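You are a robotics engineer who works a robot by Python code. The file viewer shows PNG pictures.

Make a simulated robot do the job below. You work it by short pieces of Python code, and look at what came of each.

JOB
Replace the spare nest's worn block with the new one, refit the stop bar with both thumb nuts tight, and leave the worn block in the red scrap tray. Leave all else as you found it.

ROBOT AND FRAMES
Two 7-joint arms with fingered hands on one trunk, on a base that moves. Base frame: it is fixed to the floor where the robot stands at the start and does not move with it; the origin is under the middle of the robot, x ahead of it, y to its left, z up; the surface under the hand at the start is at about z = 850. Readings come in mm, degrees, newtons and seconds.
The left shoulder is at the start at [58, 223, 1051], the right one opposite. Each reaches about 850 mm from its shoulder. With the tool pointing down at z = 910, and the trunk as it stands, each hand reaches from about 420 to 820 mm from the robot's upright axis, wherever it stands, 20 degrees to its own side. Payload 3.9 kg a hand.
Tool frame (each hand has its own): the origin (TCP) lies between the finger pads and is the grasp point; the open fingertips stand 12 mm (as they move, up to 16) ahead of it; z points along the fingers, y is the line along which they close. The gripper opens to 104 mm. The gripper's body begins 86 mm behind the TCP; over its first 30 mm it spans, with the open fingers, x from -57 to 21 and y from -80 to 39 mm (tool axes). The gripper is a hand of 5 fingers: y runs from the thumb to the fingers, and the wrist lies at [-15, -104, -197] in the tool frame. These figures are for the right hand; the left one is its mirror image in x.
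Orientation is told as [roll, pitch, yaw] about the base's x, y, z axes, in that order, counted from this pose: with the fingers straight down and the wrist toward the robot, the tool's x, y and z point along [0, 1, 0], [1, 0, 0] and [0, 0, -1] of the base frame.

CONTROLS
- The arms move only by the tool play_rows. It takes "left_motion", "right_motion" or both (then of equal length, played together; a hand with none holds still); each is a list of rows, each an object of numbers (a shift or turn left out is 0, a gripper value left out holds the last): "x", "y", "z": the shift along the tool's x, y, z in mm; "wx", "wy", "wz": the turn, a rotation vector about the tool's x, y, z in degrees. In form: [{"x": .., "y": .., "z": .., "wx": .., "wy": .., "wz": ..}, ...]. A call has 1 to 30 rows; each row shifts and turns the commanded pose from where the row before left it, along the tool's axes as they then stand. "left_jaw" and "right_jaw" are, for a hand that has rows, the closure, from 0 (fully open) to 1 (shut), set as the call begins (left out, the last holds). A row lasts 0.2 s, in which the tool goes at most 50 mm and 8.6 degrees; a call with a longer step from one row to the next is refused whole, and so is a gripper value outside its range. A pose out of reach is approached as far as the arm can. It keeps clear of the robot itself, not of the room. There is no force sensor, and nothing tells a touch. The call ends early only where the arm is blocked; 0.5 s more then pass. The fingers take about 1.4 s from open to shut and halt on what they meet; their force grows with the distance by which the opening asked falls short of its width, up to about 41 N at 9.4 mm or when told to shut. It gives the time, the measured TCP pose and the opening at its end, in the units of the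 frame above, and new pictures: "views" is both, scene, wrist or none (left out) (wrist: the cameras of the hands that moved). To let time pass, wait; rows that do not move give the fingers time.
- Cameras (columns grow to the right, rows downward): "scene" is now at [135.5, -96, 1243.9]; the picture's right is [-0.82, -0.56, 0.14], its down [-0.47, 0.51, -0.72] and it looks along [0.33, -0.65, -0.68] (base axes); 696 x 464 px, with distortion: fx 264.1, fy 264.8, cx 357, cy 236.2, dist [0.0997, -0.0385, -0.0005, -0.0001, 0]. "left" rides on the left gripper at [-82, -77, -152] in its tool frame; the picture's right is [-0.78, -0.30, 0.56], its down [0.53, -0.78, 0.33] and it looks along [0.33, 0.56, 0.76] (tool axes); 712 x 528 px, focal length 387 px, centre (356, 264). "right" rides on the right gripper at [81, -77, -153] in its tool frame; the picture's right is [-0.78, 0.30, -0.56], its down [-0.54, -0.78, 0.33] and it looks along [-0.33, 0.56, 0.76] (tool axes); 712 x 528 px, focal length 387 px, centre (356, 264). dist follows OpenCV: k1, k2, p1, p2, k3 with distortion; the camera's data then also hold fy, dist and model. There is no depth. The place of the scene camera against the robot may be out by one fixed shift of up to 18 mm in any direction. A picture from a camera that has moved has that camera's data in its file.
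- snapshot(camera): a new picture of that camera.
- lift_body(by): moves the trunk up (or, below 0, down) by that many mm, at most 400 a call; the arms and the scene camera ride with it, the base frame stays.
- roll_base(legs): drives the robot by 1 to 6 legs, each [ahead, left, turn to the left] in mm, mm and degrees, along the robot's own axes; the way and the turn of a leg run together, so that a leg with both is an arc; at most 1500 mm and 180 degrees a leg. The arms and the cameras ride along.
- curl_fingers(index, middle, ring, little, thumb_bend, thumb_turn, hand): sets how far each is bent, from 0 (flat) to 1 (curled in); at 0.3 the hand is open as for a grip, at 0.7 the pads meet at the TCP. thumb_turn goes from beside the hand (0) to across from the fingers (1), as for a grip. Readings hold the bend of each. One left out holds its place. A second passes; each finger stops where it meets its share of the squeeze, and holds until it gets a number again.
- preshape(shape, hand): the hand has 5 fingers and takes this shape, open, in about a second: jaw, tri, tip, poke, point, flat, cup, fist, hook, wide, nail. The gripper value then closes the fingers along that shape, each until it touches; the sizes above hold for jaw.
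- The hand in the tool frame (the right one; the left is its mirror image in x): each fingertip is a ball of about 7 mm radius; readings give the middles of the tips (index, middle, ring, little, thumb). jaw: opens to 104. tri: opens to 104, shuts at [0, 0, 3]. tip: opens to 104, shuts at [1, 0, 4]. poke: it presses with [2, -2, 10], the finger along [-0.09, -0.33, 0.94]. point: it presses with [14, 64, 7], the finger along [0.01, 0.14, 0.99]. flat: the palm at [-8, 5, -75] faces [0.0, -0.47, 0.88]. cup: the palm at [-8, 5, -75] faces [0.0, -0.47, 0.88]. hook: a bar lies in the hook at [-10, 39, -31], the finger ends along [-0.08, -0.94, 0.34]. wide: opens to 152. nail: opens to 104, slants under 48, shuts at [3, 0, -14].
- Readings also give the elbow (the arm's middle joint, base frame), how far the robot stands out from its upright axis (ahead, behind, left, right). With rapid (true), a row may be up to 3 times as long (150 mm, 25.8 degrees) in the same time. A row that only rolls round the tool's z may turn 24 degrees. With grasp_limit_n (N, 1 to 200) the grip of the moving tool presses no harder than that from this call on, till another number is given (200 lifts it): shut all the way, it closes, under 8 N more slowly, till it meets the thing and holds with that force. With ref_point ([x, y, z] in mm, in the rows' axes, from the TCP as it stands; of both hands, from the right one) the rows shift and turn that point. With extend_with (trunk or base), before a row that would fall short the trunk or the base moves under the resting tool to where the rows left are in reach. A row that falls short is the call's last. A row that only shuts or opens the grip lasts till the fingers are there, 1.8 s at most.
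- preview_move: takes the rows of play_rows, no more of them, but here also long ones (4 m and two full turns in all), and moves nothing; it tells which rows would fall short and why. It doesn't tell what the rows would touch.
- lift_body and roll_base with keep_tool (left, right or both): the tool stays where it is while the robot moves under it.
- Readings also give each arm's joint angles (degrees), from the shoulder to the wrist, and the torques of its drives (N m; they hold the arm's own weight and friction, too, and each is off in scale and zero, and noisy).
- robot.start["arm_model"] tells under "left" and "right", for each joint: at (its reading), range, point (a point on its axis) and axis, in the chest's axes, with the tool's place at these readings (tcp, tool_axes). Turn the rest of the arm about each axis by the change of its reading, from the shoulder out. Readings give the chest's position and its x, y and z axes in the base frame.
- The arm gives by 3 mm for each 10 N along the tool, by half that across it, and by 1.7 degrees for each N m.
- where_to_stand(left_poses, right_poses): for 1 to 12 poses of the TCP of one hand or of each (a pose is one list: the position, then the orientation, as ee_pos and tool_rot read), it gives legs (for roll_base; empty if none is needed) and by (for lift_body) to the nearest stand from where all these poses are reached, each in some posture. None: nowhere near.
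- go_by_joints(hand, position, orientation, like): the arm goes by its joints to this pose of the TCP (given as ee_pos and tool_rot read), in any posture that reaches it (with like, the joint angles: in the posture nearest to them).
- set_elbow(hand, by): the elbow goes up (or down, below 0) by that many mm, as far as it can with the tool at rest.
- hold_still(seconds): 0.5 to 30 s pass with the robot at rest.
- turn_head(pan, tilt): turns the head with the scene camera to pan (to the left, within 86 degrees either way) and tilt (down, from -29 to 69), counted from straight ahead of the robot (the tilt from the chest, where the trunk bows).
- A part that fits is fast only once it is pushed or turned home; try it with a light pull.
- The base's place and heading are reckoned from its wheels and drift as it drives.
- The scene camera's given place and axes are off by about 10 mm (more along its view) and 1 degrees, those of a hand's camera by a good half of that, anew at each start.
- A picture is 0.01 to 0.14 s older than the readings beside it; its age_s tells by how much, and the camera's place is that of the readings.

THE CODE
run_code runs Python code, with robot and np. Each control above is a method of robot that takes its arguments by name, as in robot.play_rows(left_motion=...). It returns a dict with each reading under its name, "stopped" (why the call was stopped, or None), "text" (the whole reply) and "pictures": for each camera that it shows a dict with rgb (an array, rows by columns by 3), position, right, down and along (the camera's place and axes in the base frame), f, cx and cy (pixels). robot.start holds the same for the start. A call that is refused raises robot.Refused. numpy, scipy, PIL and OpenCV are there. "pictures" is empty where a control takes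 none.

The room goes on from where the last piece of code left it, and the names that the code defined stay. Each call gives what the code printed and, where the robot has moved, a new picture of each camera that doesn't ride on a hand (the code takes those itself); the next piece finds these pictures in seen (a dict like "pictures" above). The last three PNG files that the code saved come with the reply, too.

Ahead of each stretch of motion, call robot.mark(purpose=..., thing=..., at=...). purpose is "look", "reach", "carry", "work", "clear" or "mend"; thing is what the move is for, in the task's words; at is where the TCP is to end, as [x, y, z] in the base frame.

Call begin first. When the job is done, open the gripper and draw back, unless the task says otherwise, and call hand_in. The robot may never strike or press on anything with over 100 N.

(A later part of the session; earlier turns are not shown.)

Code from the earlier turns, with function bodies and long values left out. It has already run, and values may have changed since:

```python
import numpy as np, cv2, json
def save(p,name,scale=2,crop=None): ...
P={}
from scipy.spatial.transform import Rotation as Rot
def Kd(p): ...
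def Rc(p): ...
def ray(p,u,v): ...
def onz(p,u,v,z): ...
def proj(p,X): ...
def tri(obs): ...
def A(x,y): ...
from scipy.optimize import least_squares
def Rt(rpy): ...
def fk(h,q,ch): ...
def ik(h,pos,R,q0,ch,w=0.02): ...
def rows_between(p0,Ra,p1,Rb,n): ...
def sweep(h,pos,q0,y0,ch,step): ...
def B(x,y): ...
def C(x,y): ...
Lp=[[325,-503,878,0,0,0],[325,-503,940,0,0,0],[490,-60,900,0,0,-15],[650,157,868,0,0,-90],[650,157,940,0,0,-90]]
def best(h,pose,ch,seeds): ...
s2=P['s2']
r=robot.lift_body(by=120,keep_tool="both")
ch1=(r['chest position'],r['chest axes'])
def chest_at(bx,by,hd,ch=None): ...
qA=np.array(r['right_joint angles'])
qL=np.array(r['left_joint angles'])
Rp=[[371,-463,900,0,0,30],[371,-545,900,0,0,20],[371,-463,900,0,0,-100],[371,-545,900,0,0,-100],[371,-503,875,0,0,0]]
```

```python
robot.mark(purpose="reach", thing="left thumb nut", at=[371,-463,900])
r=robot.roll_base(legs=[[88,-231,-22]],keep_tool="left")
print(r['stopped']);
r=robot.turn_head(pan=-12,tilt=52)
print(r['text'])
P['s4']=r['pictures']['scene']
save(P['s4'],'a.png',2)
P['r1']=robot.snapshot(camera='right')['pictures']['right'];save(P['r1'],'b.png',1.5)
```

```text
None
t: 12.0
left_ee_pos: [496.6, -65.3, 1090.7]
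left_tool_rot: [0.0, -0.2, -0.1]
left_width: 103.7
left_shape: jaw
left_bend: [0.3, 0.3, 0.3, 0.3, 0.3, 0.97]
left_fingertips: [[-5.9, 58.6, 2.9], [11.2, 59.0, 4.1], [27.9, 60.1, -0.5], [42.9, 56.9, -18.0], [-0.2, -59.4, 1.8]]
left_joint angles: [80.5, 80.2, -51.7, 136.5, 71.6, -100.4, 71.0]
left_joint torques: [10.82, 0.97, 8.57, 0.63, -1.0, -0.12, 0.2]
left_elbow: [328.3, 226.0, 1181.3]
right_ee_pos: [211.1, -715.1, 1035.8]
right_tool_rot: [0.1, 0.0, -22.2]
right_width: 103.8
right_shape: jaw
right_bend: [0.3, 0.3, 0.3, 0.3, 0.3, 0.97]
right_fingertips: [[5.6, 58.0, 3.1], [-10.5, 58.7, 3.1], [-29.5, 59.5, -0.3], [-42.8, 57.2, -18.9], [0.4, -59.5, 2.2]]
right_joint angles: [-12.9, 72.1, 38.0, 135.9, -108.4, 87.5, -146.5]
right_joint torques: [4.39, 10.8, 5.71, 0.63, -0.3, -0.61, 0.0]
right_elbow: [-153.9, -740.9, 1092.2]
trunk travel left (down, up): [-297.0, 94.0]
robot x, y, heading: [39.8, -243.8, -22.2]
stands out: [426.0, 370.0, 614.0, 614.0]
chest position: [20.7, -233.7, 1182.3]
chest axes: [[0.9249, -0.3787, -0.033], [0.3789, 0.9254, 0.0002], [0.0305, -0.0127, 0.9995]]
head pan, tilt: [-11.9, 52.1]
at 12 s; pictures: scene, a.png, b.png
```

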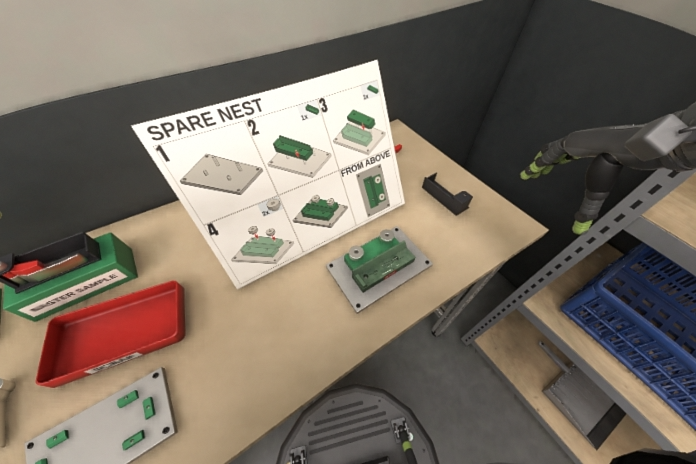

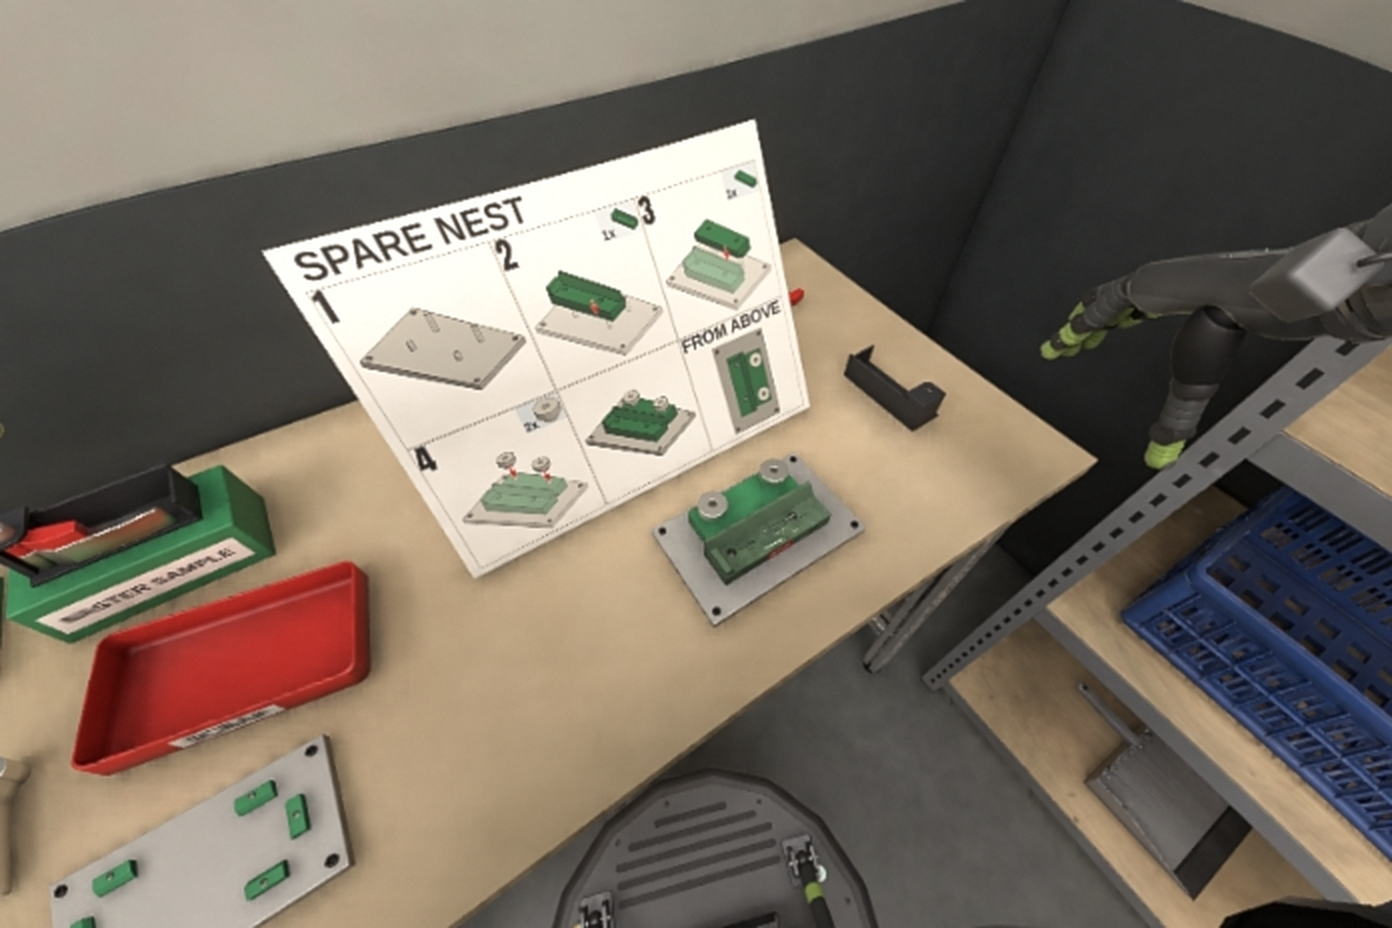

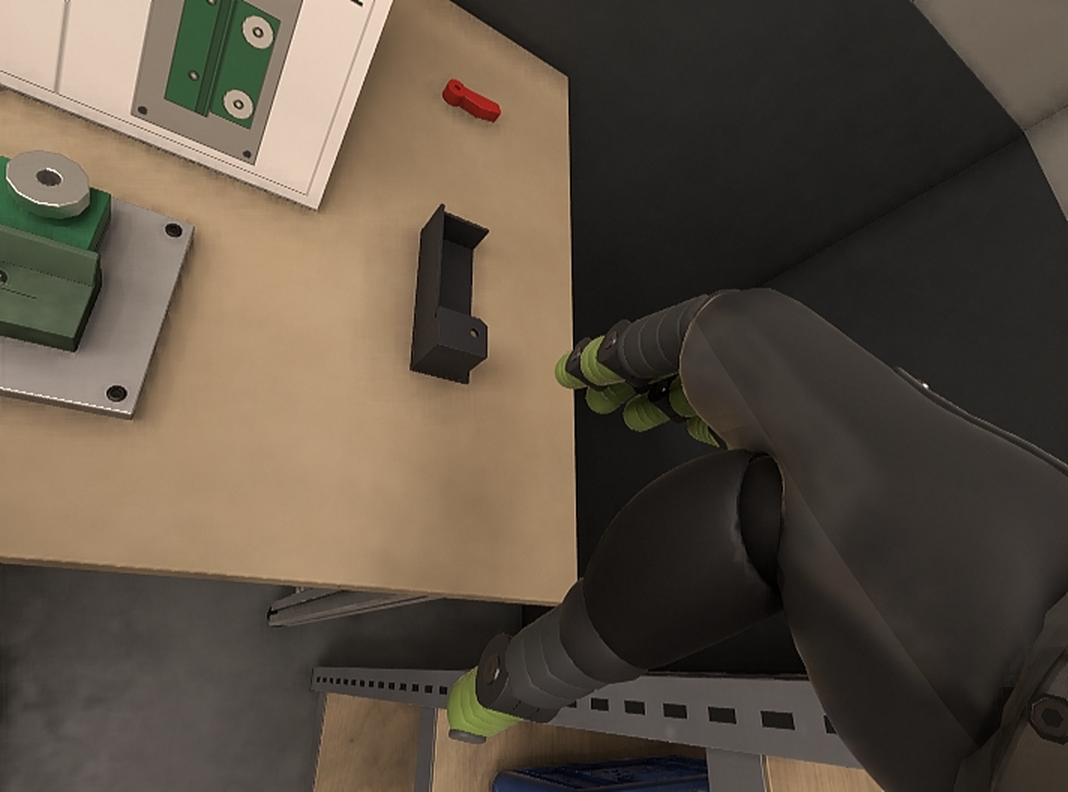

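```python
s4=P['s4'];r1=P['r1']
def H(x,y,k=2): return (x/k-.5+.5/k*0,y/k-.5)
print('FR bolt',tri([(s4,*H(855,525)),(r1,*H(117,393,1.5))]))
print('BR bolt',tri([(s4,*H(793,460)),(r1,*H(173,230,1.5))]))
print('nut2',tri([(s4,*H(773,468)),(r1,*H(49,177,1.5))]))
for n,xy,z in [('FL',(716,611),860),('BL',(662,531),860),('FR',(855,525),860),('BR',(793,460),860),('nut1',(713,502),904),('nut2',(773,468),904),('cardL',(476,577),850),('cardR',(808,406),850),('post',(930,685),0)]:
    print(n,onz(s4,*H(*xy),z))
print('r1',onz(r1,*H(117,393,1.5),860),onz(r1,*H(173,230,1.5),860),onz(r1,*H(49,177,1.5),904),onz(r1,*H(318,209,1.5),850))
ch=(r['chest position'],r['chest axes'])
qA=np.array(r['right_joint angles'])
# joint path to the pre-grasp pose
for seed in ([95,30,-110,120,-120,95,-45],[70,45,-80,120,-110,95,-70]):
    q,e=ik('right',np.array([371,-545,950]),Rt([0,0,-60]),np.array(seed,float),ch);print(q,e)
    for a in np.linspace(0,1,7):
        p_,R_,pts=fk('right',qA+(q-qA)*a,ch);print('  ',p_,R_[:,2].round(2)*100,pts[3])
print(robot.preview_move(right_motion=rows_between(r['right_ee_pos'],Rt(r['right_tool_rot']),[371,-545,950],Rt([0,0,-60]),6)+rows_between([371,-545,950],Rt([0,0,-60]),[371,-545,900],Rt([0,0,-100]),4)+[dict(wz=-10)]*13)['text'])
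save(s4,'a.png',8,(320,215,445,320))
```

```text
FR bolt (array([ 280.7, -587.9,  865. ]), [np.float64(3.42666442445212), np.float64(3.4266644244521896)])
BR bolt (array([ 386.2, -591.8,  858.8]), [np.float64(0.7754240805682746), np.float64(0.775424080568223)])
nut2 (array([ 368.8, -543.7,  898. ]), [np.float64(0.49259974931024636), np.float64(0.4925997493100194)])
FL [ 282.8 -411.1  860. ]
BL [ 388.6 -412.9  860. ]
FR [ 278.7 -590.   860. ]
BR [ 384.7 -590.7  860. ]
nut1 [ 365. -463.  904.]
nut2 [ 365.  -540.2  904. ]
cardL [ 453.9 -232.6  850. ]
cardR [ 448.  -668.6  850. ]
post [ 122.4 -936.3    0. ]
r1 [ 286.1 -587.7  860. ] [ 386.3 -592.   860. ] [ 365.2 -545.1  904. ] [ 443.  -666.7  850. ]
[ 102.5   35.  -108.8  123.3 -119.5   96.7  -53.1] 0.0013819901286802525
   [ 210.4 -711.5 1037.8] [   0.   -0. -100.] [-153.7 -741.8 1092.5]
   [ 246.6 -665.8 1002.9] [  2.  26. -96.] [-114.1 -742.5 1055. ]
   [ 289.9 -603.5  983.4] [  1.  44. -90.] [ -54.5 -745.3 1036.2]
   [ 324.8 -538.9  973.3] [ -4.  51. -86.] [  15.  -747.5 1044.3]
   [ 345.5 -493.4  961.8] [ -9.  45. -89.] [  82.1 -745.4 1081.8]
   [ 357.9 -490.5  947.9] [ -8.  28. -96.] [ 134.4 -735.9 1145.6]
   [ 371. -545.  950.] [  -0.    0. -100.] [ 162.4 -716.6 1227.6]
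[  82.3   37.2  -86.4  123.3 -130.1  111.2  -63.5] 0.003364672110256332
   [ 210.4 -711.5 1037.8] [   0.   -0. -100.] [-153.7 -741.8 1092.5]
   [ 233.3 -683.6  999.8] [ -1.  21. -98.] [-122.  -740.7 1056.6]
   [ 266.7 -641.4  972.7] [ -2.  36. -93.] [ -73.6 -741.2 1032.9]
   [ 301.1 -594.   956.6] [ -5.  42. -91.] [ -14.2 -741.9 1027.5]
   [ 329.6 -553.5  947.8] [ -8.  38. -92.] [  48.6 -740.4 1043.7]
   [ 351.5 -533.6  943.9] [ -7.  24. -97.] [ 106.7 -734.9 1081.6]
   [ 371. -545.  950.] [  -0.    0. -100.] [ 152.9 -723.5 1138.2]
every row is in reach
right fingertips at the last pose, as now bent (base frame): [[418.0, -510.0, 897.0], [427.0, -524.0, 896.0], [435.0, -539.0, 900.0], [441.0, -553.0, 919.0], [319.0, -574.0, 899.0]]
at 12 s; pictures: scene, a.png
```

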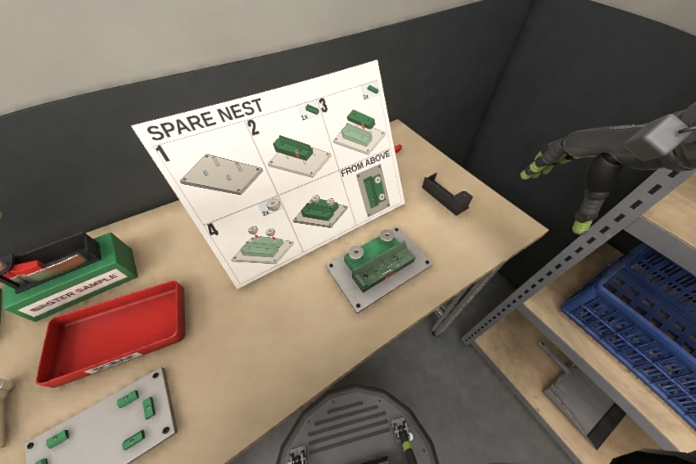

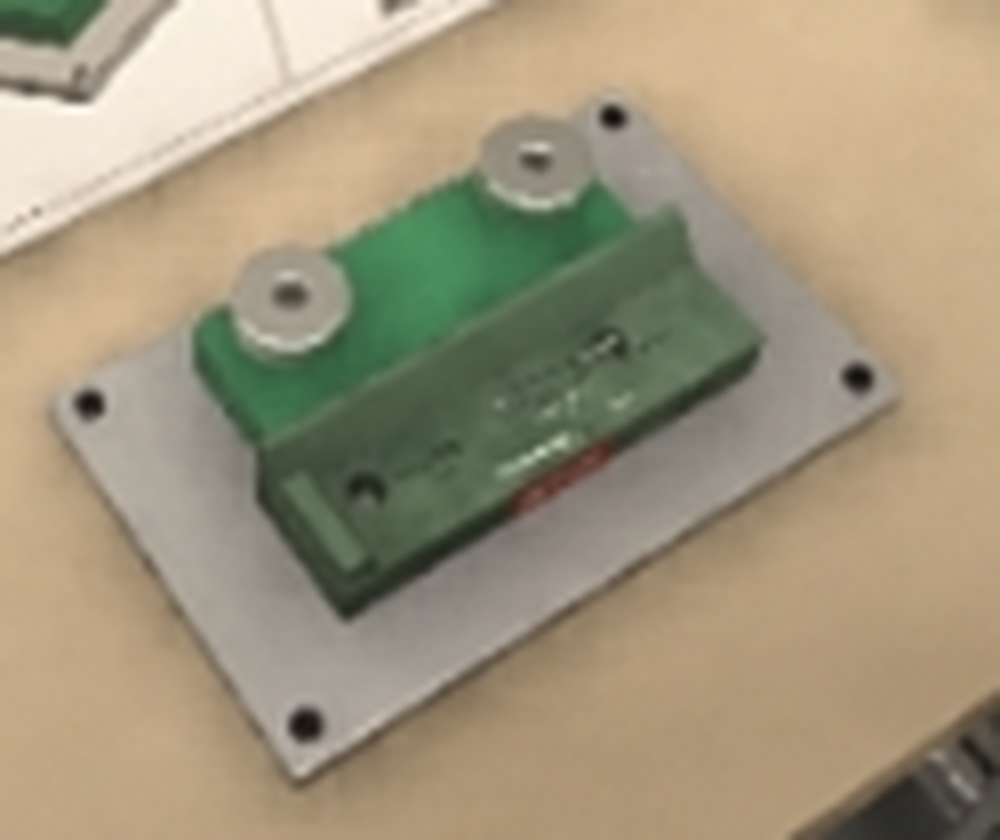

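```python
from scipy.spatial.transform import Slerp
CMD={h:(np.array(r[h+'_ee_pos'],float),Rt(r[h+'_tool_rot'])) for h in ('left','right')}
LOG=[]
def mkrows(start,wps,step=35,astep=8.0,roll=20):
    p0,Ra=start;rows=[]
    for wp in wps:
        p1=np.array(wp[0],float);Rb=wp[1] if np.ndim(wp[1])==2 else Rt([0,0,wp[1]] if np.ndim(wp[1])==0 else wp[1])
        ang=np.degrees(Rot.from_matrix(Ra.T@Rb).magnitude());d=np.linalg.norm(p1-p0)
        n=wp[2] if len(wp)>2 else max(1,int(np.ceil(d/step)),int(np.ceil(ang/astep)))
        rows+=rows_between(p0,Ra,p1,Rb,n);p0,Ra=p1,Rb
    return rows,(p0,Ra)
def brief(r,h):
    print('t',r['t'],h,'pos',np.array(r[h+'_ee_pos']),'rot',np.array(r[h+'_tool_rot']),'w',r[h+'_width'],'| err',np.array(r[h+'_ee_pos'])-CMD[h][0],np.degrees(Rot.from_matrix(Rt(r[h+'_tool_rot'])@CMD[h][1].T).as_rotvec()),'stopped',r['stopped'])
    print('    q',np.array(r[h+'_joint angles']),'elbow',np.array(r[h+'_elbow']))
def play(h,rows,end,jaw=None,views=None,quiet=False,**kw):
    global last
    a={h+'_motion':rows}
    if jaw is not None: a[h+'_jaw']=float(jaw)
    if views: a['views']=views
    r=robot.play_rows(**a,**kw);CMD[h]=end;last=r
    if not quiet: brief(r,h)
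    if r['stopped']: print(r['text'])
    return r
def go(h,wps,jaw=None,step=35,astep=8.0,**kw):
    rows,end=mkrows(CMD[h],wps,step,astep)
    return play(h,rows,end,jaw,**kw)
def snap(h,name):
    r=robot.snapshot(camera=h);p=r['pictures'][h]
    for hh in ('left','right'):
        if hh==h: p['tcp']=np.array(r.get(h+'_ee_pos',last[h+'_ee_pos']));p['rpy']=np.array(r.get(h+'_tool_rot',last[h+'_tool_rot']));p['tips']=np.array(r.get(h+'_fingertips',last[h+'_fingertips']))
    P[name]=p;return p
last=r
P['r1']['tcp']=np.array(r['right_ee_pos']);P['r1']['rpy']=np.array(r['right_tool_rot'])
robot.mark(purpose="reach", thing="right thumb nut", at=[366,-544,900])
r=robot.preshape(shape='tri',hand='right');last=r
print(r['right_fingertips'],r['right_bend'],r['right_width'])
r=go('right',[([320,-620,985],-30)],jaw=0.55)
print(r['right_fingertips'],r['right_bend'])
p=snap('right','r2');save(p,'a.png',2)
print(robot.snapshot(camera='right').keys())
```

```text
[[9.4, 58.0, 2.1], [-8.9, 59.1, 4.0], [-25.3, -7.6, -50.7], [-36.9, -7.8, -55.0], [0.4, -59.5, 2.2]] [0.31, 0.3, 0.92, 0.92, 0.3, 0.97] 101.9
t 14.6 right pos [ 317.3 -618.   984.2] rot [  0.    0.3 -30. ] w 45.4 | err [-2.7  2.  -0.8] [ 0.1  0.3 -0. ] stopped None
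    q [ -39.8  126.7   33.1  135.3 -122.9   57.7  -84.3] elbow [  13.1 -748.3 1324.4]
[[8.7, 30.4, 4.4], [-8.6, 30.2, 4.5], [-25.8, -7.0, -56.0], [-35.8, -7.6, -62.4], [-0.2, -30.5, 2.1]] [0.52, 0.52, 0.95, 0.96, 0.53, 1.0]
dict_keys(['stopped', 'text', 'taken', 'pictures'])
at 15 s; pictures: scene, a.png
```

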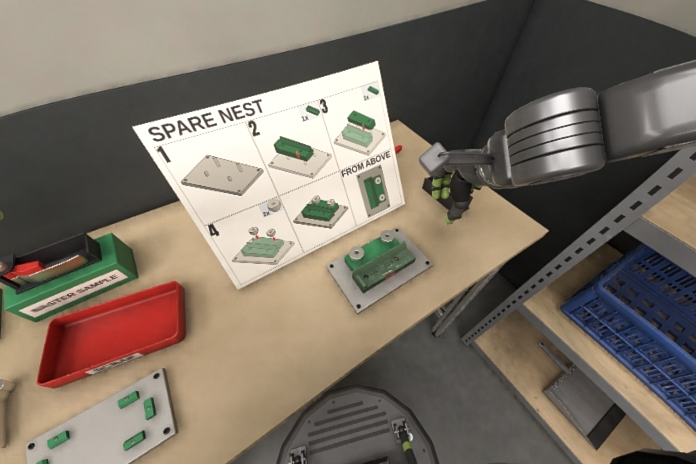

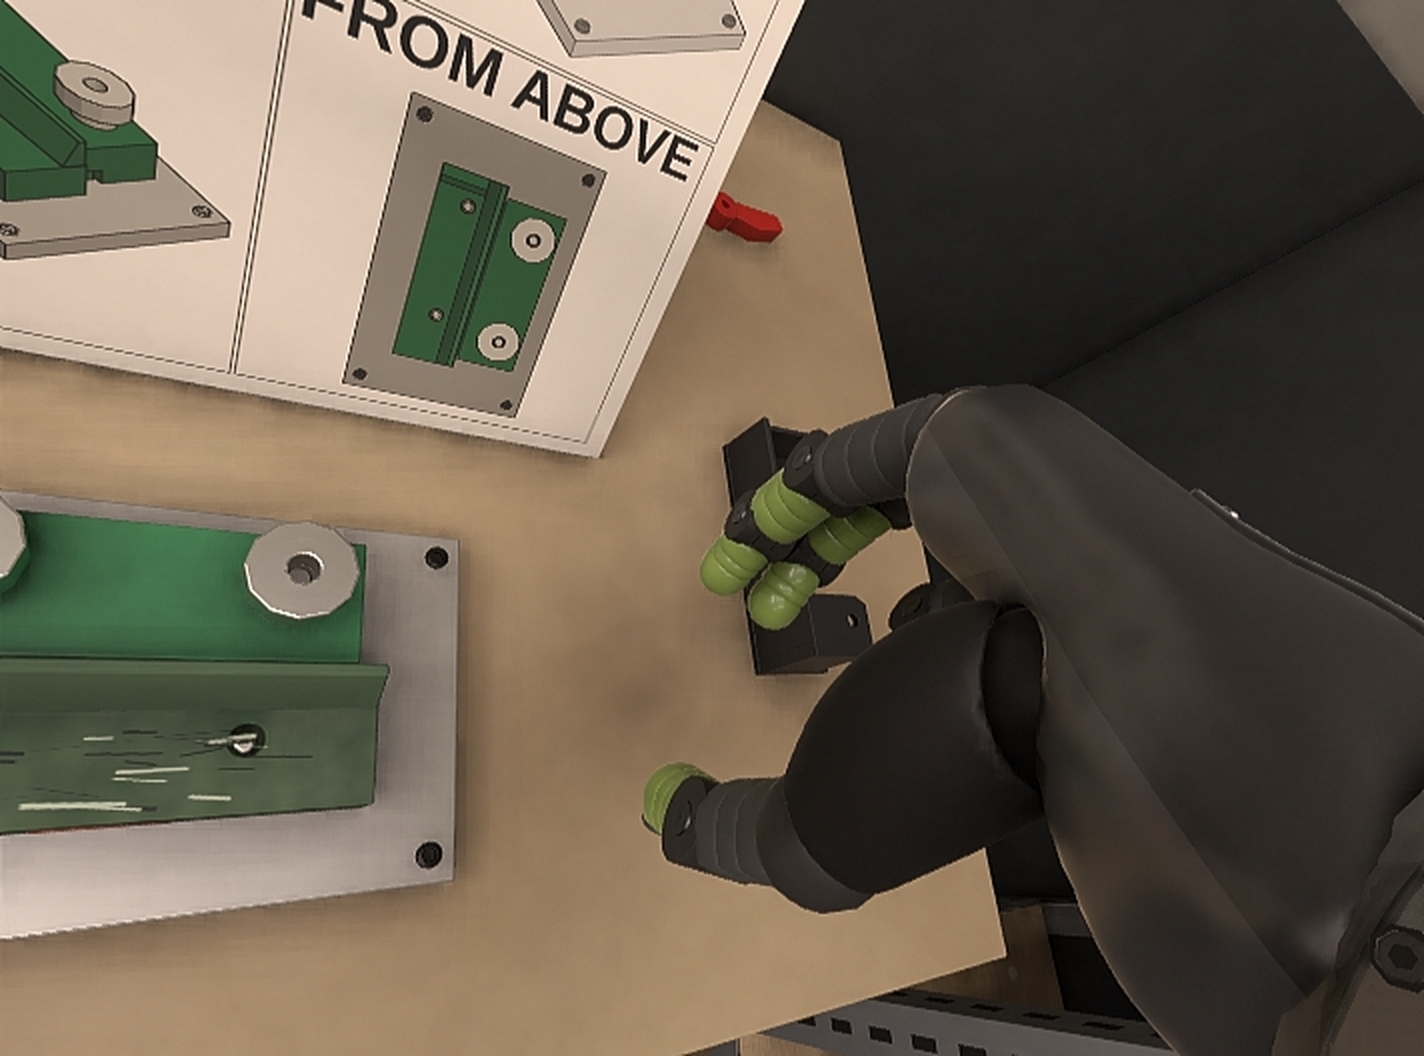

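```python
def cam_in_tool(p,tcp,rpy):
    R=Rt(rpy);return R.T@(np.array(p['position'])-tcp),R.T@Rc(p)
np.set_printoptions(precision=2)
CT={}
CT['right']=cam_in_tool(P['right'],np.array(robot.start['right_ee_pos']),robot.start['right_tool_rot'])
CT['left']=cam_in_tool(P['left'],np.array(robot.start['left_ee_pos']),robot.start['left_tool_rot'])
print(CT)
for n in ('r1','r2'): print(cam_in_tool(P[n],P[n]['tcp'],P[n]['rpy'])[0])
r=go('right',[([364,-546,950],-65)])
p=snap('right','r3');save(p,'a.png',2);print(cam_in_tool(p,p['tcp'],p['rpy'])[0]);print(r['chest position'],r['robot x, y, heading'])
```

```text
{'right': (array([  80.8 ,  -74.63, -153.03]), array([[-0.78, -0.54, -0.33],
       [ 0.3 , -0.78,  0.56],
       [-0.56,  0.33,  0.76]])), 'left': (array([ -80.84,  -79.76, -150.5 ]), array([[-0.78,  0.53,  0.33],
       [-0.3 , -0.78,  0.56],
       [ 0.56,  0.33,  0.76]]))}
[  81.16  -76.76 -152.96]
[  80.59  -74.81 -152.61]
t 16.7 right pos [ 357.8 -553.2  953.2] rot [  0.    0.  -61.3] w 46.0 | err [-6.2 -7.2  3.2] [0.  0.  3.7] stopped None
    q [ -66.4  146.6   59.6  126.1 -114.5   89.   -47.5] elbow [ 157.5 -707.4 1277.6]
[  80.79  -74.68 -152.5 ]
[22.4, -233.8, 1181.9] [39.8, -243.8, -22.2]
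at 17 s; pictures: scene, a.png
```

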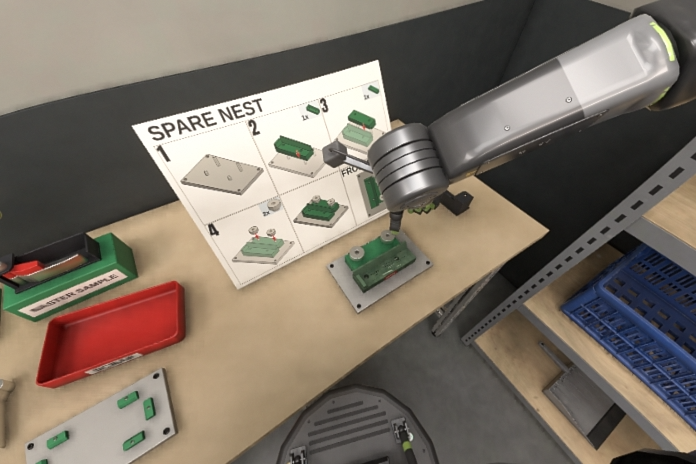

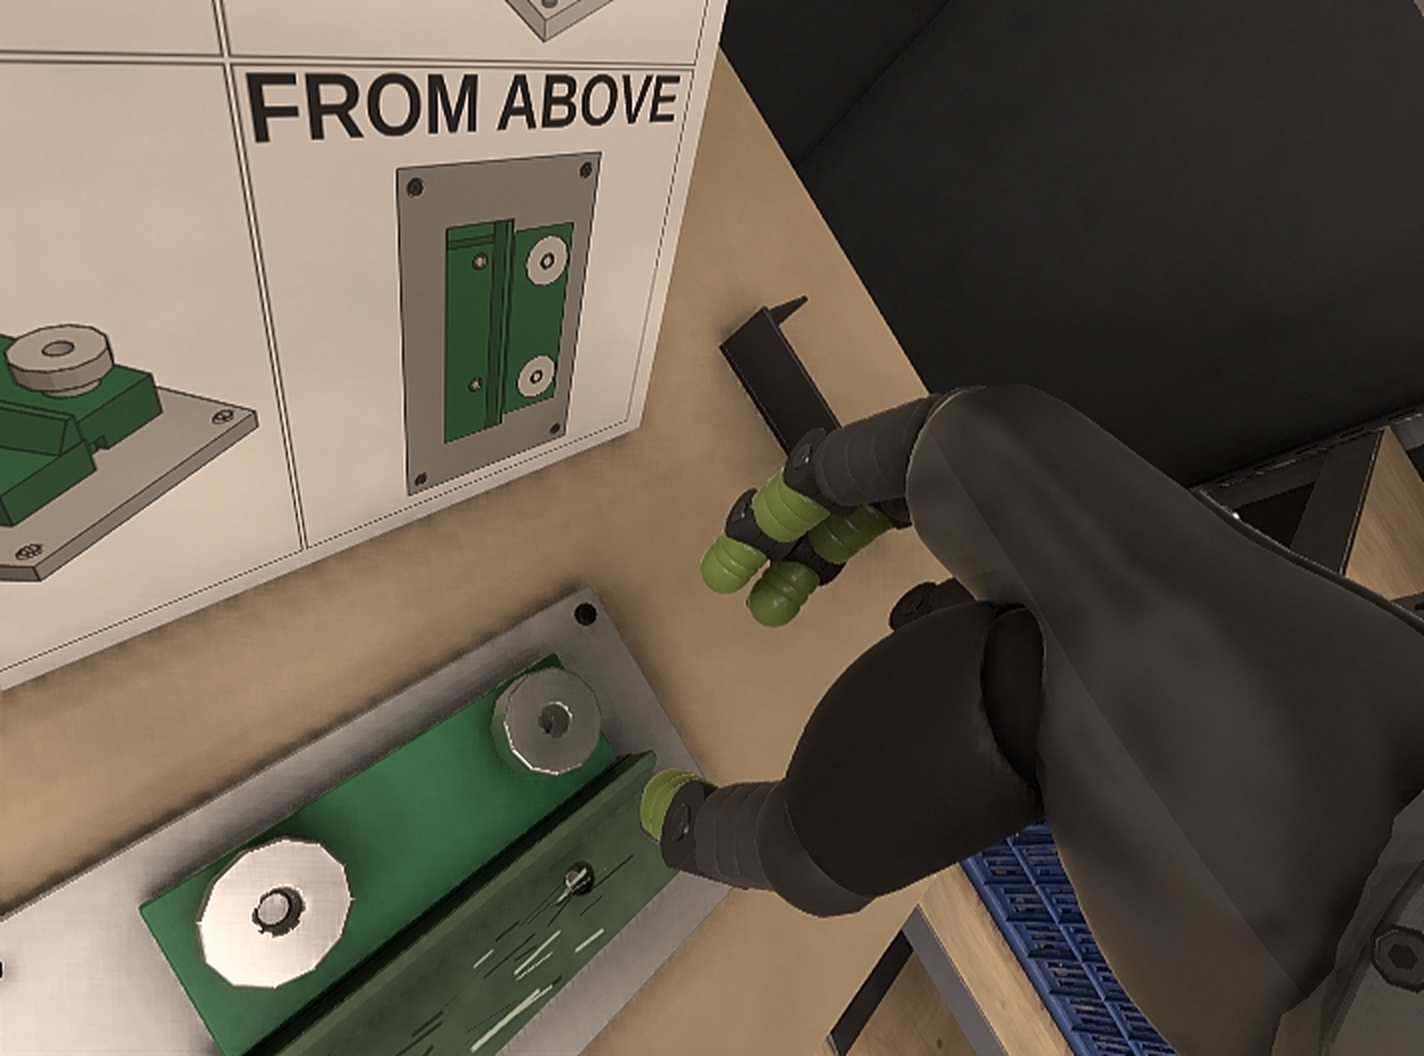

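```python
print(r['text'])
p=P['r3'];R=Rt(p['rpy'])
print(proj(p,p['tips']@R.T+p['tcp'])*2)
save(P['r1'],'a.png',7,(0,90,150,290))
save(P['r2'],'b.png',5,(0,240,250,450))
save(P['r3'],'c.png',4,(50,280,390,528))
```

```text
t: 16.7
left_ee_pos: [498.2, -65.0, 1089.5]
left_tool_rot: [0.0, -0.1, -0.1]
left_width: 103.7
left_shape: jaw
left_bend: [0.3, 0.3, 0.3, 0.3, 0.3, 0.97]
left_fingertips: [[-5.9, 58.6, 2.9], [11.2, 59.0, 4.1], [27.9, 60.1, -0.5], [42.9, 56.9, -18.0], [-0.2, -59.4, 1.8]]
left_joint angles: [80.4, 80.2, -51.7, 136.5, 71.6, -100.3, 71.0]
left_joint torques: [10.71, 1.25, 8.43, 0.94, -0.93, -0.05, 0.19]
left_elbow: [332.3, 225.7, 1180.6]
right_ee_pos: [357.8, -553.2, 953.2]
right_tool_rot: [0.0, 0.0, -61.3]
right_width: 46.0
right_shape: tri
right_bend: [0.52, 0.52, 0.95, 0.96, 0.54, 1.0]
right_fingertips: [[9.3, 30.9, 3.8], [-8.6, 30.2, 4.5], [-25.8, -7.0, -56.0], [-35.8, -7.6, -62.4], [0.5, -31.1, 2.9]]
right_joint angles: [-66.4, 146.6, 59.6, 126.1, -114.5, 89.0, -47.5]
right_joint torques: [13.73, 0.11, 5.46, -0.18, -0.48, 0.47, -0.05]
right_elbow: [157.5, -707.4, 1277.6]
right hand out of reach, approached as far as the arm can: row 5 (row 5: joint 1, 2 at its end (1 is at the shoulder); short by 11.0 mm and 4.0 degrees)
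right joints allow a turn about the tool's z of: [0.0, -80.0]
trunk travel left (down, up): [-297.0, 94.0]
robot x, y, heading: [39.8, -243.8, -22.2]
stands out: [466.0, 369.0, 615.0, 463.0]
chest position: [22.4, -233.8, 1181.9]
chest axes: [[0.9249, -0.3788, -0.034], [0.3789, 0.9254, -0.001], [0.0318, -0.012, 0.9994]]
head pan, tilt: [-11.9, 52.1]
[[ 710.73  561.43]
 [ 760.24  599.13]
 [ 970.28  723.03]
 [1033.16  745.31]
 [ 659.78  807.68]]
at 17 s; pictures: a.png, b.png, c.png
```

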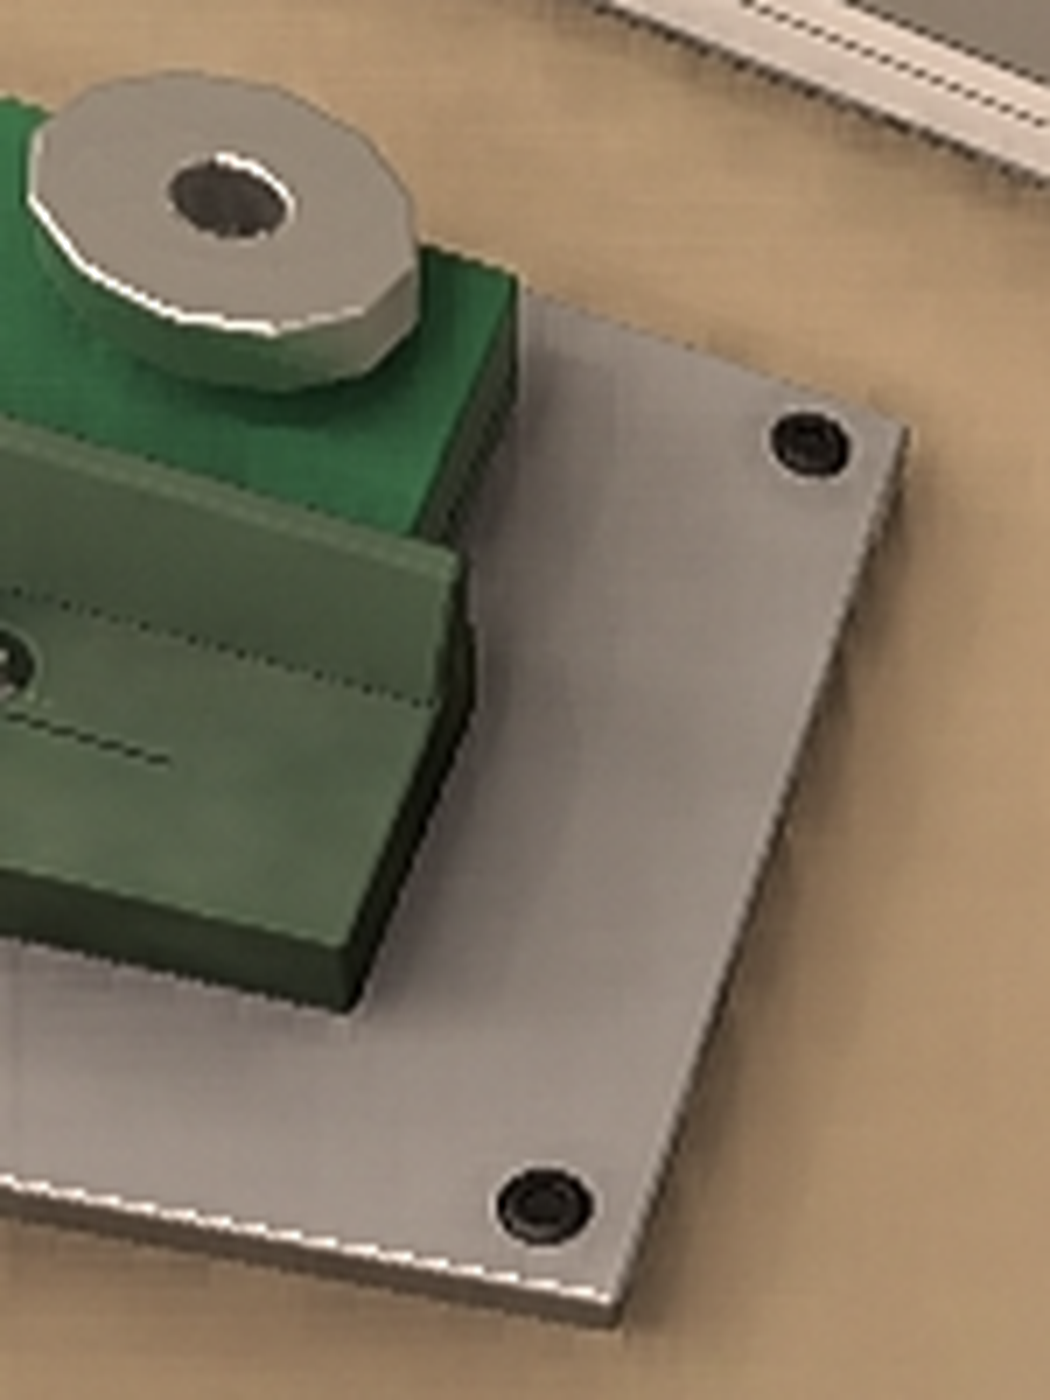

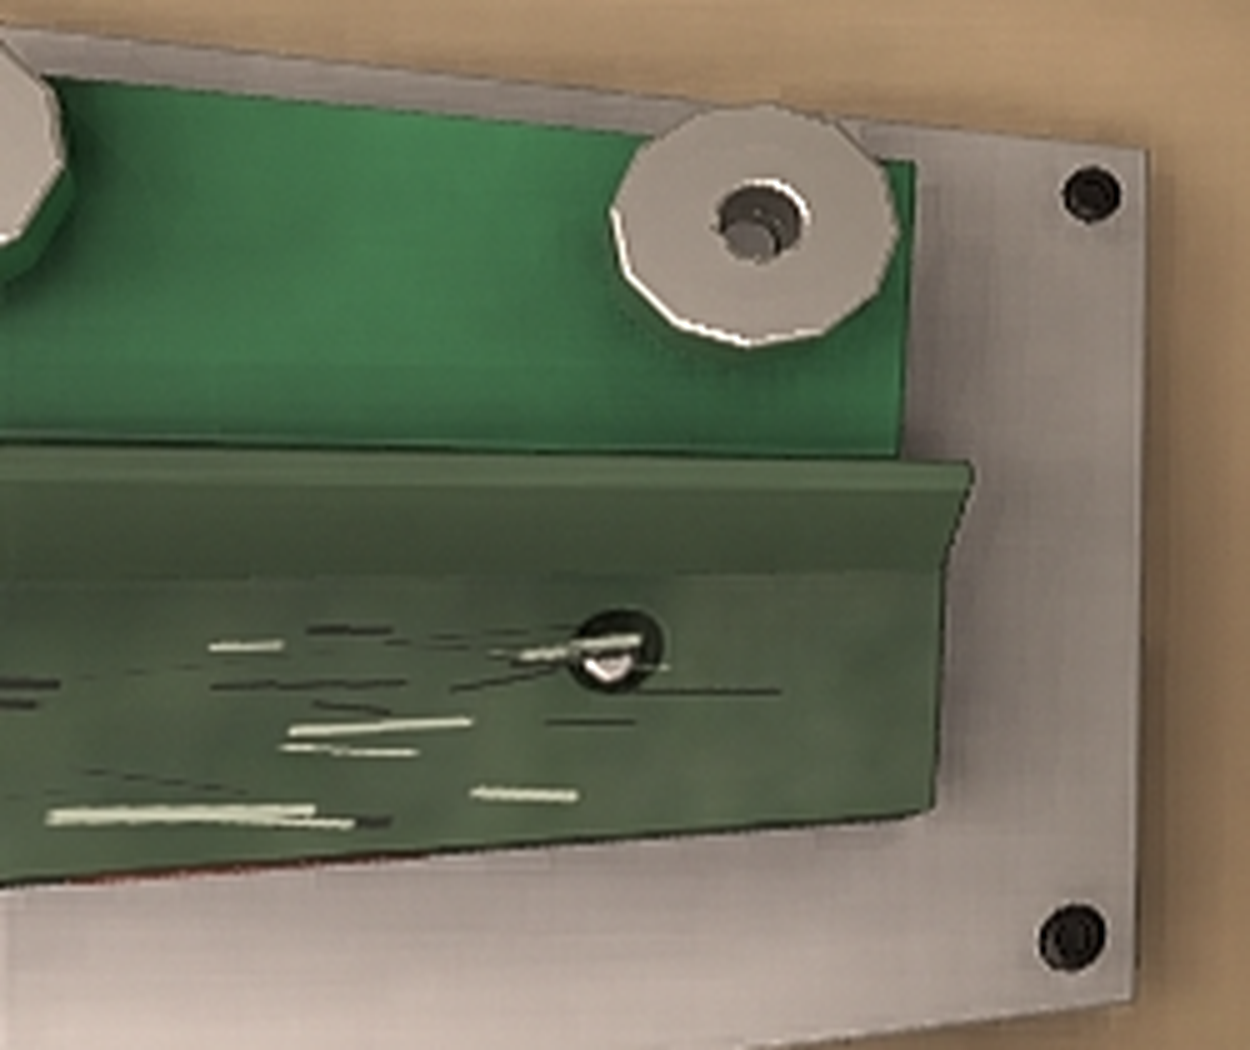

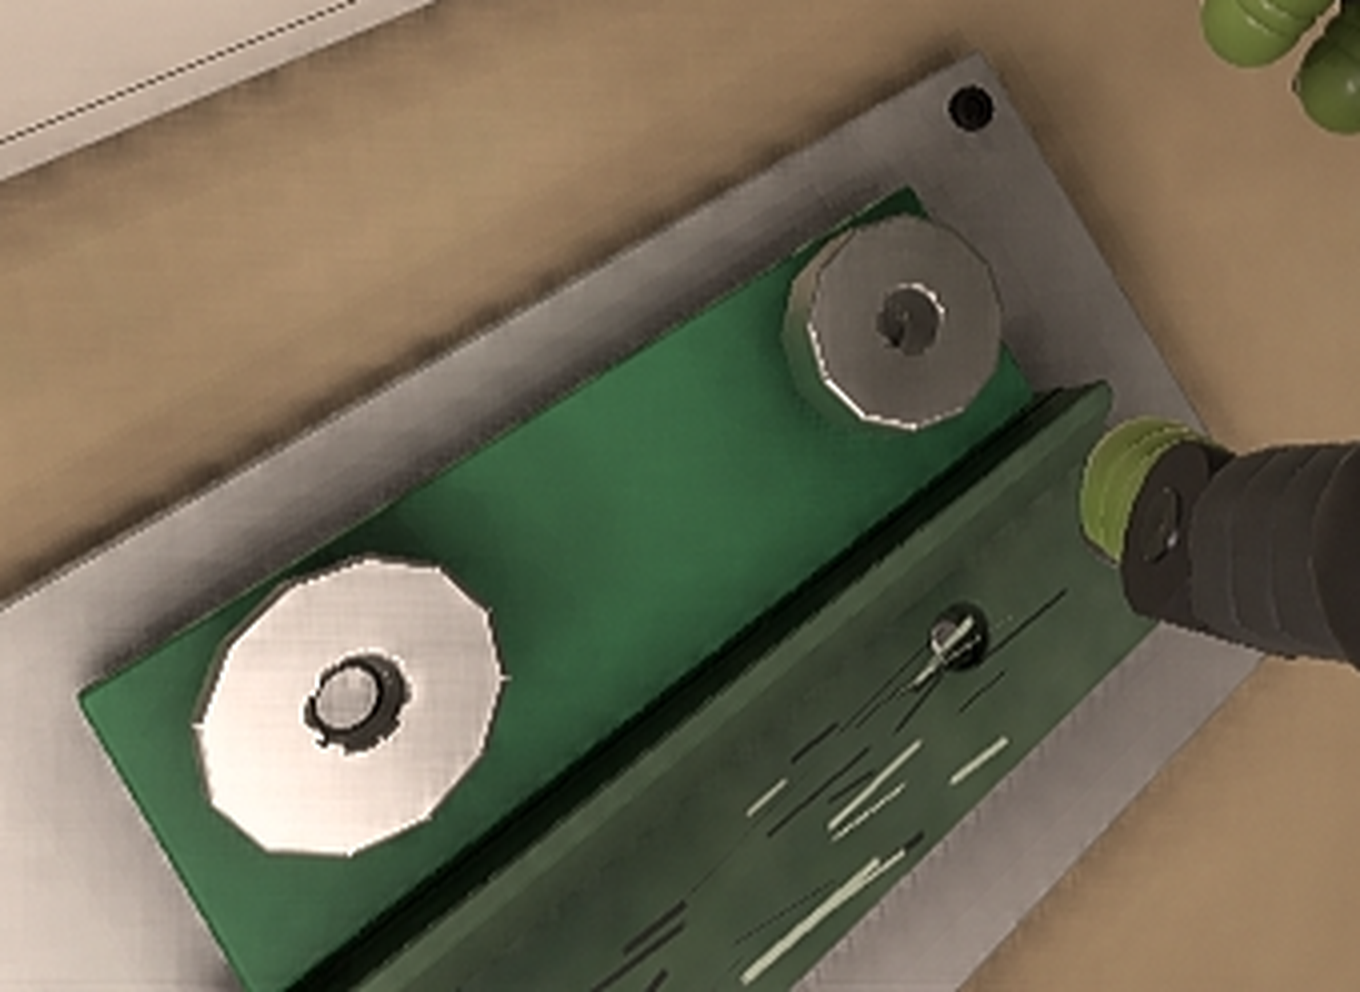

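```python
def cr(sc,ox,oy): return lambda x,y:(ox+x/sc-.5,oy+y/sc-.5)
a1=cr(7,0,90);a2=cr(5,0,240);a3=cr(4,50,280);f15=cr(1.5,0,0);f2=cr(2,0,0)
OBS=[]  # (picture, point, u, v, sigma)
def ob(pic,fn,d,sig=0.5):
    for k,v in d.items(): OBS.append((pic,k,*fn(*v),sig))
ob('r1',a1,dict(nut2=(230,196),BR=(810,444),FR=(545,1206),pBR=(905,425),pFR=(615,1298),barBR=(517,275),fenceR=(460,548),blkFRt=(342,948),fenceRb=(436,705)))
ob('r2',a2,dict(nut2=(762,221),BR=(1092,194),FR=(1072,937),pBR=(1146,150),pFR=(1135,997),barBR=(914,162),barFR=(899,455),fenceR=(972,463),blkFRt=(934,806),fenceRb=(945,568),holeR=(617,650)))
ob('r3',a3,dict(nut2=(911,319),BR=(970,108),pBR=(978,50),barBR=(910,187),barFR=(1034,395),fenceR=(1106,380),holeR=(957,636)))
ob('r1',f15,dict(cardBR=(318,209),tcorner=(568,77),d1=(142,110),d2=(246,154),dn1=(258,32),dn2=(238,104),tc2=(577,605)),0.8)
ob('r2',f2,dict(cardBR=(599,458),tcorner=(839,141),d1=(359,373),d2=(506,405),d3=(424,114),d4=(588,180),dn1=(533,240),dn2=(498,342),tc2=(1005,955)),0.8)
ob('r3',f2,dict(cardBR=(639,428),d1=(420,479),d2=(555,429),d3=(415,187),d4=(585,170),dn1=(546,260),dn2=(536,376)),0.8)
OBS=[o for o in OBS if o[1]!='tc2']
TIPOBS={'right':[(np.array([9.0,30.6,4.1]),*f2(726,568)),(np.array([-8.6,30.2,4.5]),*f2(773,602))],'left':[]}
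NOM={'right':(np.array([80.8,-74.7,-152.7]),CT['right'][1]),'left':CT['left']}
MNT={h:NOM[h] for h in NOM}
def hand_of(n): return 'right' if n[0]=='r' else 'left'
def tcp_of(n,src):
    p=P[n]
    if src=='tcp': return p['tcp'],Rt(p['rpy'])
    t,R=NOM[hand_of(n)];Rw=Rc(p)@R.T
    return np.array(p['position'])-Rw@t,Rw
def pj(c,R,X):
    x=(np.atleast_2d(X)-c)@R
    return np.c_[356+386.7*x[:,0]/x[:,2]+PP[0],264+386.7*x[:,1]/x[:,2]+PP[1]]
PP=np.array([-.5,-.5])*0
def BA(src='cam',sp=0.5,sr=0.1,extra=None,verbose=True,hands=('right',)):
    obs=[o for o in OBS if hand_of(o[0]) in hands]
    pics=sorted({o[0] for o in obs});names=sorted({o[1] for o in obs if sum(q[1]==o[1] for q in obs)>1})
    obs=[o for o in obs if o[1] in names]
    X0=np.array([tri([(P[o[0]],o[2],o[3]) for o in obs if o[1]==k])[0] for k in names])
    base={n:tcp_of(n,src) for n in pics};nh=len(hands)
    idx={n:[i for i,o in enumerate(obs) if o[0]==n] for n in pics}
    pi=np.array([names.index(o[1]) for o in obs]);uv=np.array([o[2:4] for o in obs]);sg=np.array([o[4] for o in obs])
    def unpack(x):
        m={h:(NOM[h][0]+x[6*i:6*i+3],NOM[h][1]@Rot.from_rotvec(np.radians(x[6*i+3:6*i+6])).as_matrix()) for i,h in enumerate(hands)}
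        d=x[6*nh:6*nh+6*len(pics)].reshape(-1,6);X=x[6*nh+6*len(pics):].reshape(-1,3)
        cams={}
        for n,dd in zip(pics,d):
            t,R=base[n];t=t+dd[:3];R=Rot.from_rotvec(np.radians(dd[3:])).as_matrix()@R;mm=m[hand_of(n)]
            cams[n]=(t+R@mm[0],R@mm[1])
        return m,d,X,cams
    def f(x):
        m,d,X,cams=unpack(x);e=np.zeros((len(obs),2))
        for n in pics: e[idx[n]]=pj(*cams[n],X[pi[idx[n]]])-uv[idx[n]]
        res=[(e/sg[:,None]).ravel(),(d[:,:3]/sp).ravel(),(d[:,3:]/sr).ravel()]
        for i,h in enumerate(hands):
            res+=[x[6*i:6*i+3]/4,x[6*i+3:6*i+6]/0.5]
            for T,u,v in TIPOBS[h]: res.append((pj(*m[h],T)[0]-[u,v])/1.5)
        if extra: res.append(extra(dict(zip(names,X))))
        f.e=e
        return np.concatenate(res)
    x0=np.r_[np.zeros(6*nh+6*len(pics)),X0.ravel()]
    so=least_squares(f,x0,loss='soft_l1',f_scale=2);f(so.x);m,d,X,cams=unpack(so.x)
    cov=np.linalg.pinv(so.jac.T@so.jac);sd=np.sqrt(np.diag(cov))
    if verbose:
        print('cost',round(so.cost,1),'rms',np.sqrt((f.e**2).mean()).round(2),'mount',so.x[:6*nh],'sd',sd[:6*nh])
        for n,dd in zip(pics,d): print('  ',n,dd)
        for o,e in zip(obs,f.e):
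            if np.linalg.norm(e)>3*o[4]: print('  outlier',o[:2],e)
    return m,dict(zip(names,X)),cams,dict(zip(names,sd[6*nh+6*len(pics):].reshape(-1,3)))
for src in ('cam','tcp'):
    m,X,cams,sd=BA(src)
    for k in X:
        if k[0]!='d': print(k,X[k],sd[k])
```

```text
cost 5.4 rms 0.16 mount [ 1.24 -1.25  1.8   0.58 -0.44 -0.34] sd [1.75 2.12 2.28 0.36 0.37 0.3 ]
   r1 [-0.23  0.12  0.07  0.01 -0.02  0.03]
   r2 [ 0.29  0.13 -0.06  0.02  0.   -0.02]
   r3 [-0.05 -0.26 -0.02 -0.01  0.02  0.02]
BR [ 388.59 -586.01  855.98] [0.87 1.5  1.99]
FR [ 286.42 -582.69  856.95] [1.08 1.77 1.94]
barBR [ 383.89 -557.54  877.59] [0.86 1.54 1.93]
barFR [ 345.56 -556.61  877.17] [0.91 1.63 1.98]
blkFRt [ 303.64 -562.12  873.42] [1.02 1.73 1.94]
cardBR [ 443.   -659.59  849.8 ] [1.1  1.47 2.55]
fenceR [ 342.41 -562.68  888.45] [0.88 1.59 1.79]
fenceRb [ 331.9  -562.83  874.29] [0.98 1.65 1.99]
holeR [ 324.34 -528.06  872.55] [1.04 1.76 1.95]
nut2 [ 369.07 -537.85  896.47] [0.87 1.6  1.89]
pBR [ 396.76 -594.72  854.22] [0.87 1.47 2.04]
pFR [ 277.94 -590.83  856.34] [1.09 1.78 1.94]
tcorner [ 746.21 -890.12  838.84] [7.15 4.81 6.13]
cost 9.8 rms 0.17 mount [-0.43 -1.58  1.82  0.88 -0.8  -0.96] sd [1.82 2.32 2.42 0.41 0.42 0.35]
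   r1 [-0.45  0.29 -0.02  0.03  0.03  0.05]
   r2 [ 0.62 -0.06  0.1   0.   -0.04 -0.02]
   r3 [-0.11 -0.21 -0.08 -0.02  0.03  0.03]
BR [ 388.02 -585.62  856.28] [0.92 1.62 2.1 ]
FR [ 286.   -583.67  857.56] [1.12 1.96 1.99]
barBR [ 383.02 -557.3   877.85] [0.91 1.64 2.05]
barFR [ 344.76 -556.89  877.42] [0.97 1.76 2.07]
blkFRt [ 302.96 -562.94  873.88] [1.07 1.89 2.01]
cardBR [ 443.15 -658.22  850.11] [1.14 1.54 2.68]
fenceR [ 341.71 -562.98  888.74] [0.93 1.72 1.89]
fenceRb [ 331.18 -563.27  874.68] [1.03 1.79 2.07]
holeR [ 323.19 -528.66  872.79] [1.11 1.91 2.04]
nut2 [ 368.03 -537.87  896.71] [0.93 1.7  2.02]
pBR [ 396.27 -594.18  854.53] [0.91 1.58 2.14]
pFR [ 277.65 -591.9   857.  ] [1.13 1.97 1.98]
tcorner [ 748.35 -883.92  838.68] [7.26 4.77 6.44]
at 17 s; pictures: none, as the robot has not moved
```

```python
MNT,X,cams,sd=BA('cam',verbose=False)
def cpic(n,h=None):
    h=h or hand_of(n);t,R=tcp_of(n,'cam');m=MNT[h];Rw=R@m[1]
    return dict(P[n],position=t+R@m[0],right=Rw[:,0],down=Rw[:,1],along=Rw[:,2])
c3=cpic('r3')
print('nut1',onz(c3,*a3(357,701),X['nut2'][2]),'barBL',onz(c3,*a3(80,693),877.4))
for a,b in [((190,727),(512,678)),((437,562),(268,855))]: print('dia',np.linalg.norm(onz(c3,*a3(*a),896.5)-onz(c3,*a3(*b),896.5)))
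ch=(last['chest position'],last['chest axes']);qA=np.array(last['right_joint angles'])
q,e=ik('right',np.array([369,-538,960]),Rt([0,0,-100]),np.array([100,28,-108,110,-105,110,-20.]),ch);print(q,e);qT=q
for a in np.linspace(0,1,11):
    p_,R_,pts=fk('right',qA+(q-qA)*a,ch);print('  ',p_,R_[:,2],pts[3],pts[5])
```

```text
nut1 [ 371.56 -461.57  896.47] barBL [ 388.2  -442.67  877.4 ]
dia 30.600112796843085
dia 30.075011022575126
[ 100.68   24.91 -104.57  108.94  -98.48  111.88  -20.78] 0.0008674036643899901
   [ 358.13 -552.56  954.21] [-0. -0. -1.] [ 158.47 -707.15 1277.61] [ 294.77 -467.77 1151.28]
   [ 320.03 -697.52 1003.31] [ 0.05 -0.15 -0.99] [  71.32 -734.41 1319.67] [ 283.86 -567.93 1182.01]
   [ 246.47 -792.69 1028.76] [ 0.07 -0.18 -0.98] [ -18.49 -749.3  1322.16] [ 244.52 -654.84 1204.91]
   [ 176.48 -832.98 1011.69] [ 0.12 -0.1  -0.99] [ -90.88 -756.69 1286.75] [ 197.22 -716.71 1201.65]
   [ 143.96 -824.97  962.76] [ 0.18  0.04 -0.98] [-129.24 -760.97 1225.33] [ 168.71 -748.25 1171.42]
   [ 159.66 -780.6   909.81] [ 0.25  0.22 -0.94] [-125.   -764.41 1156.87] [ 176.47 -748.17 1130.5 ]
   [ 209.33 -713.77  877.56] [ 0.26  0.38 -0.89] [ -80.02 -766.36 1102.17] [ 219.04 -717.32 1101.01]
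   [ 267.16 -639.97  873.89] [ 0.2   0.48 -0.85] [  -5.9  -763.44 1078.06] [ 278.04 -659.15 1096.49]
   [ 313.61 -576.42  891.15] [ 0.09  0.47 -0.88] [  79.33 -750.76 1092.99] [ 330.14 -582.   1114.16]
   [ 345.01 -539.37  919.42] [ 0.01  0.3  -0.95] [ 156.22 -723.55 1145.18] [ 361.11 -500.34 1139.08]
   [ 369. -538.  960.] [ 0.  0. -1.] [ 208.74 -678.77 1223.67] [ 372.47 -432.56 1157.24]
at 17 s; pictures: none, as the robot has not moved
```

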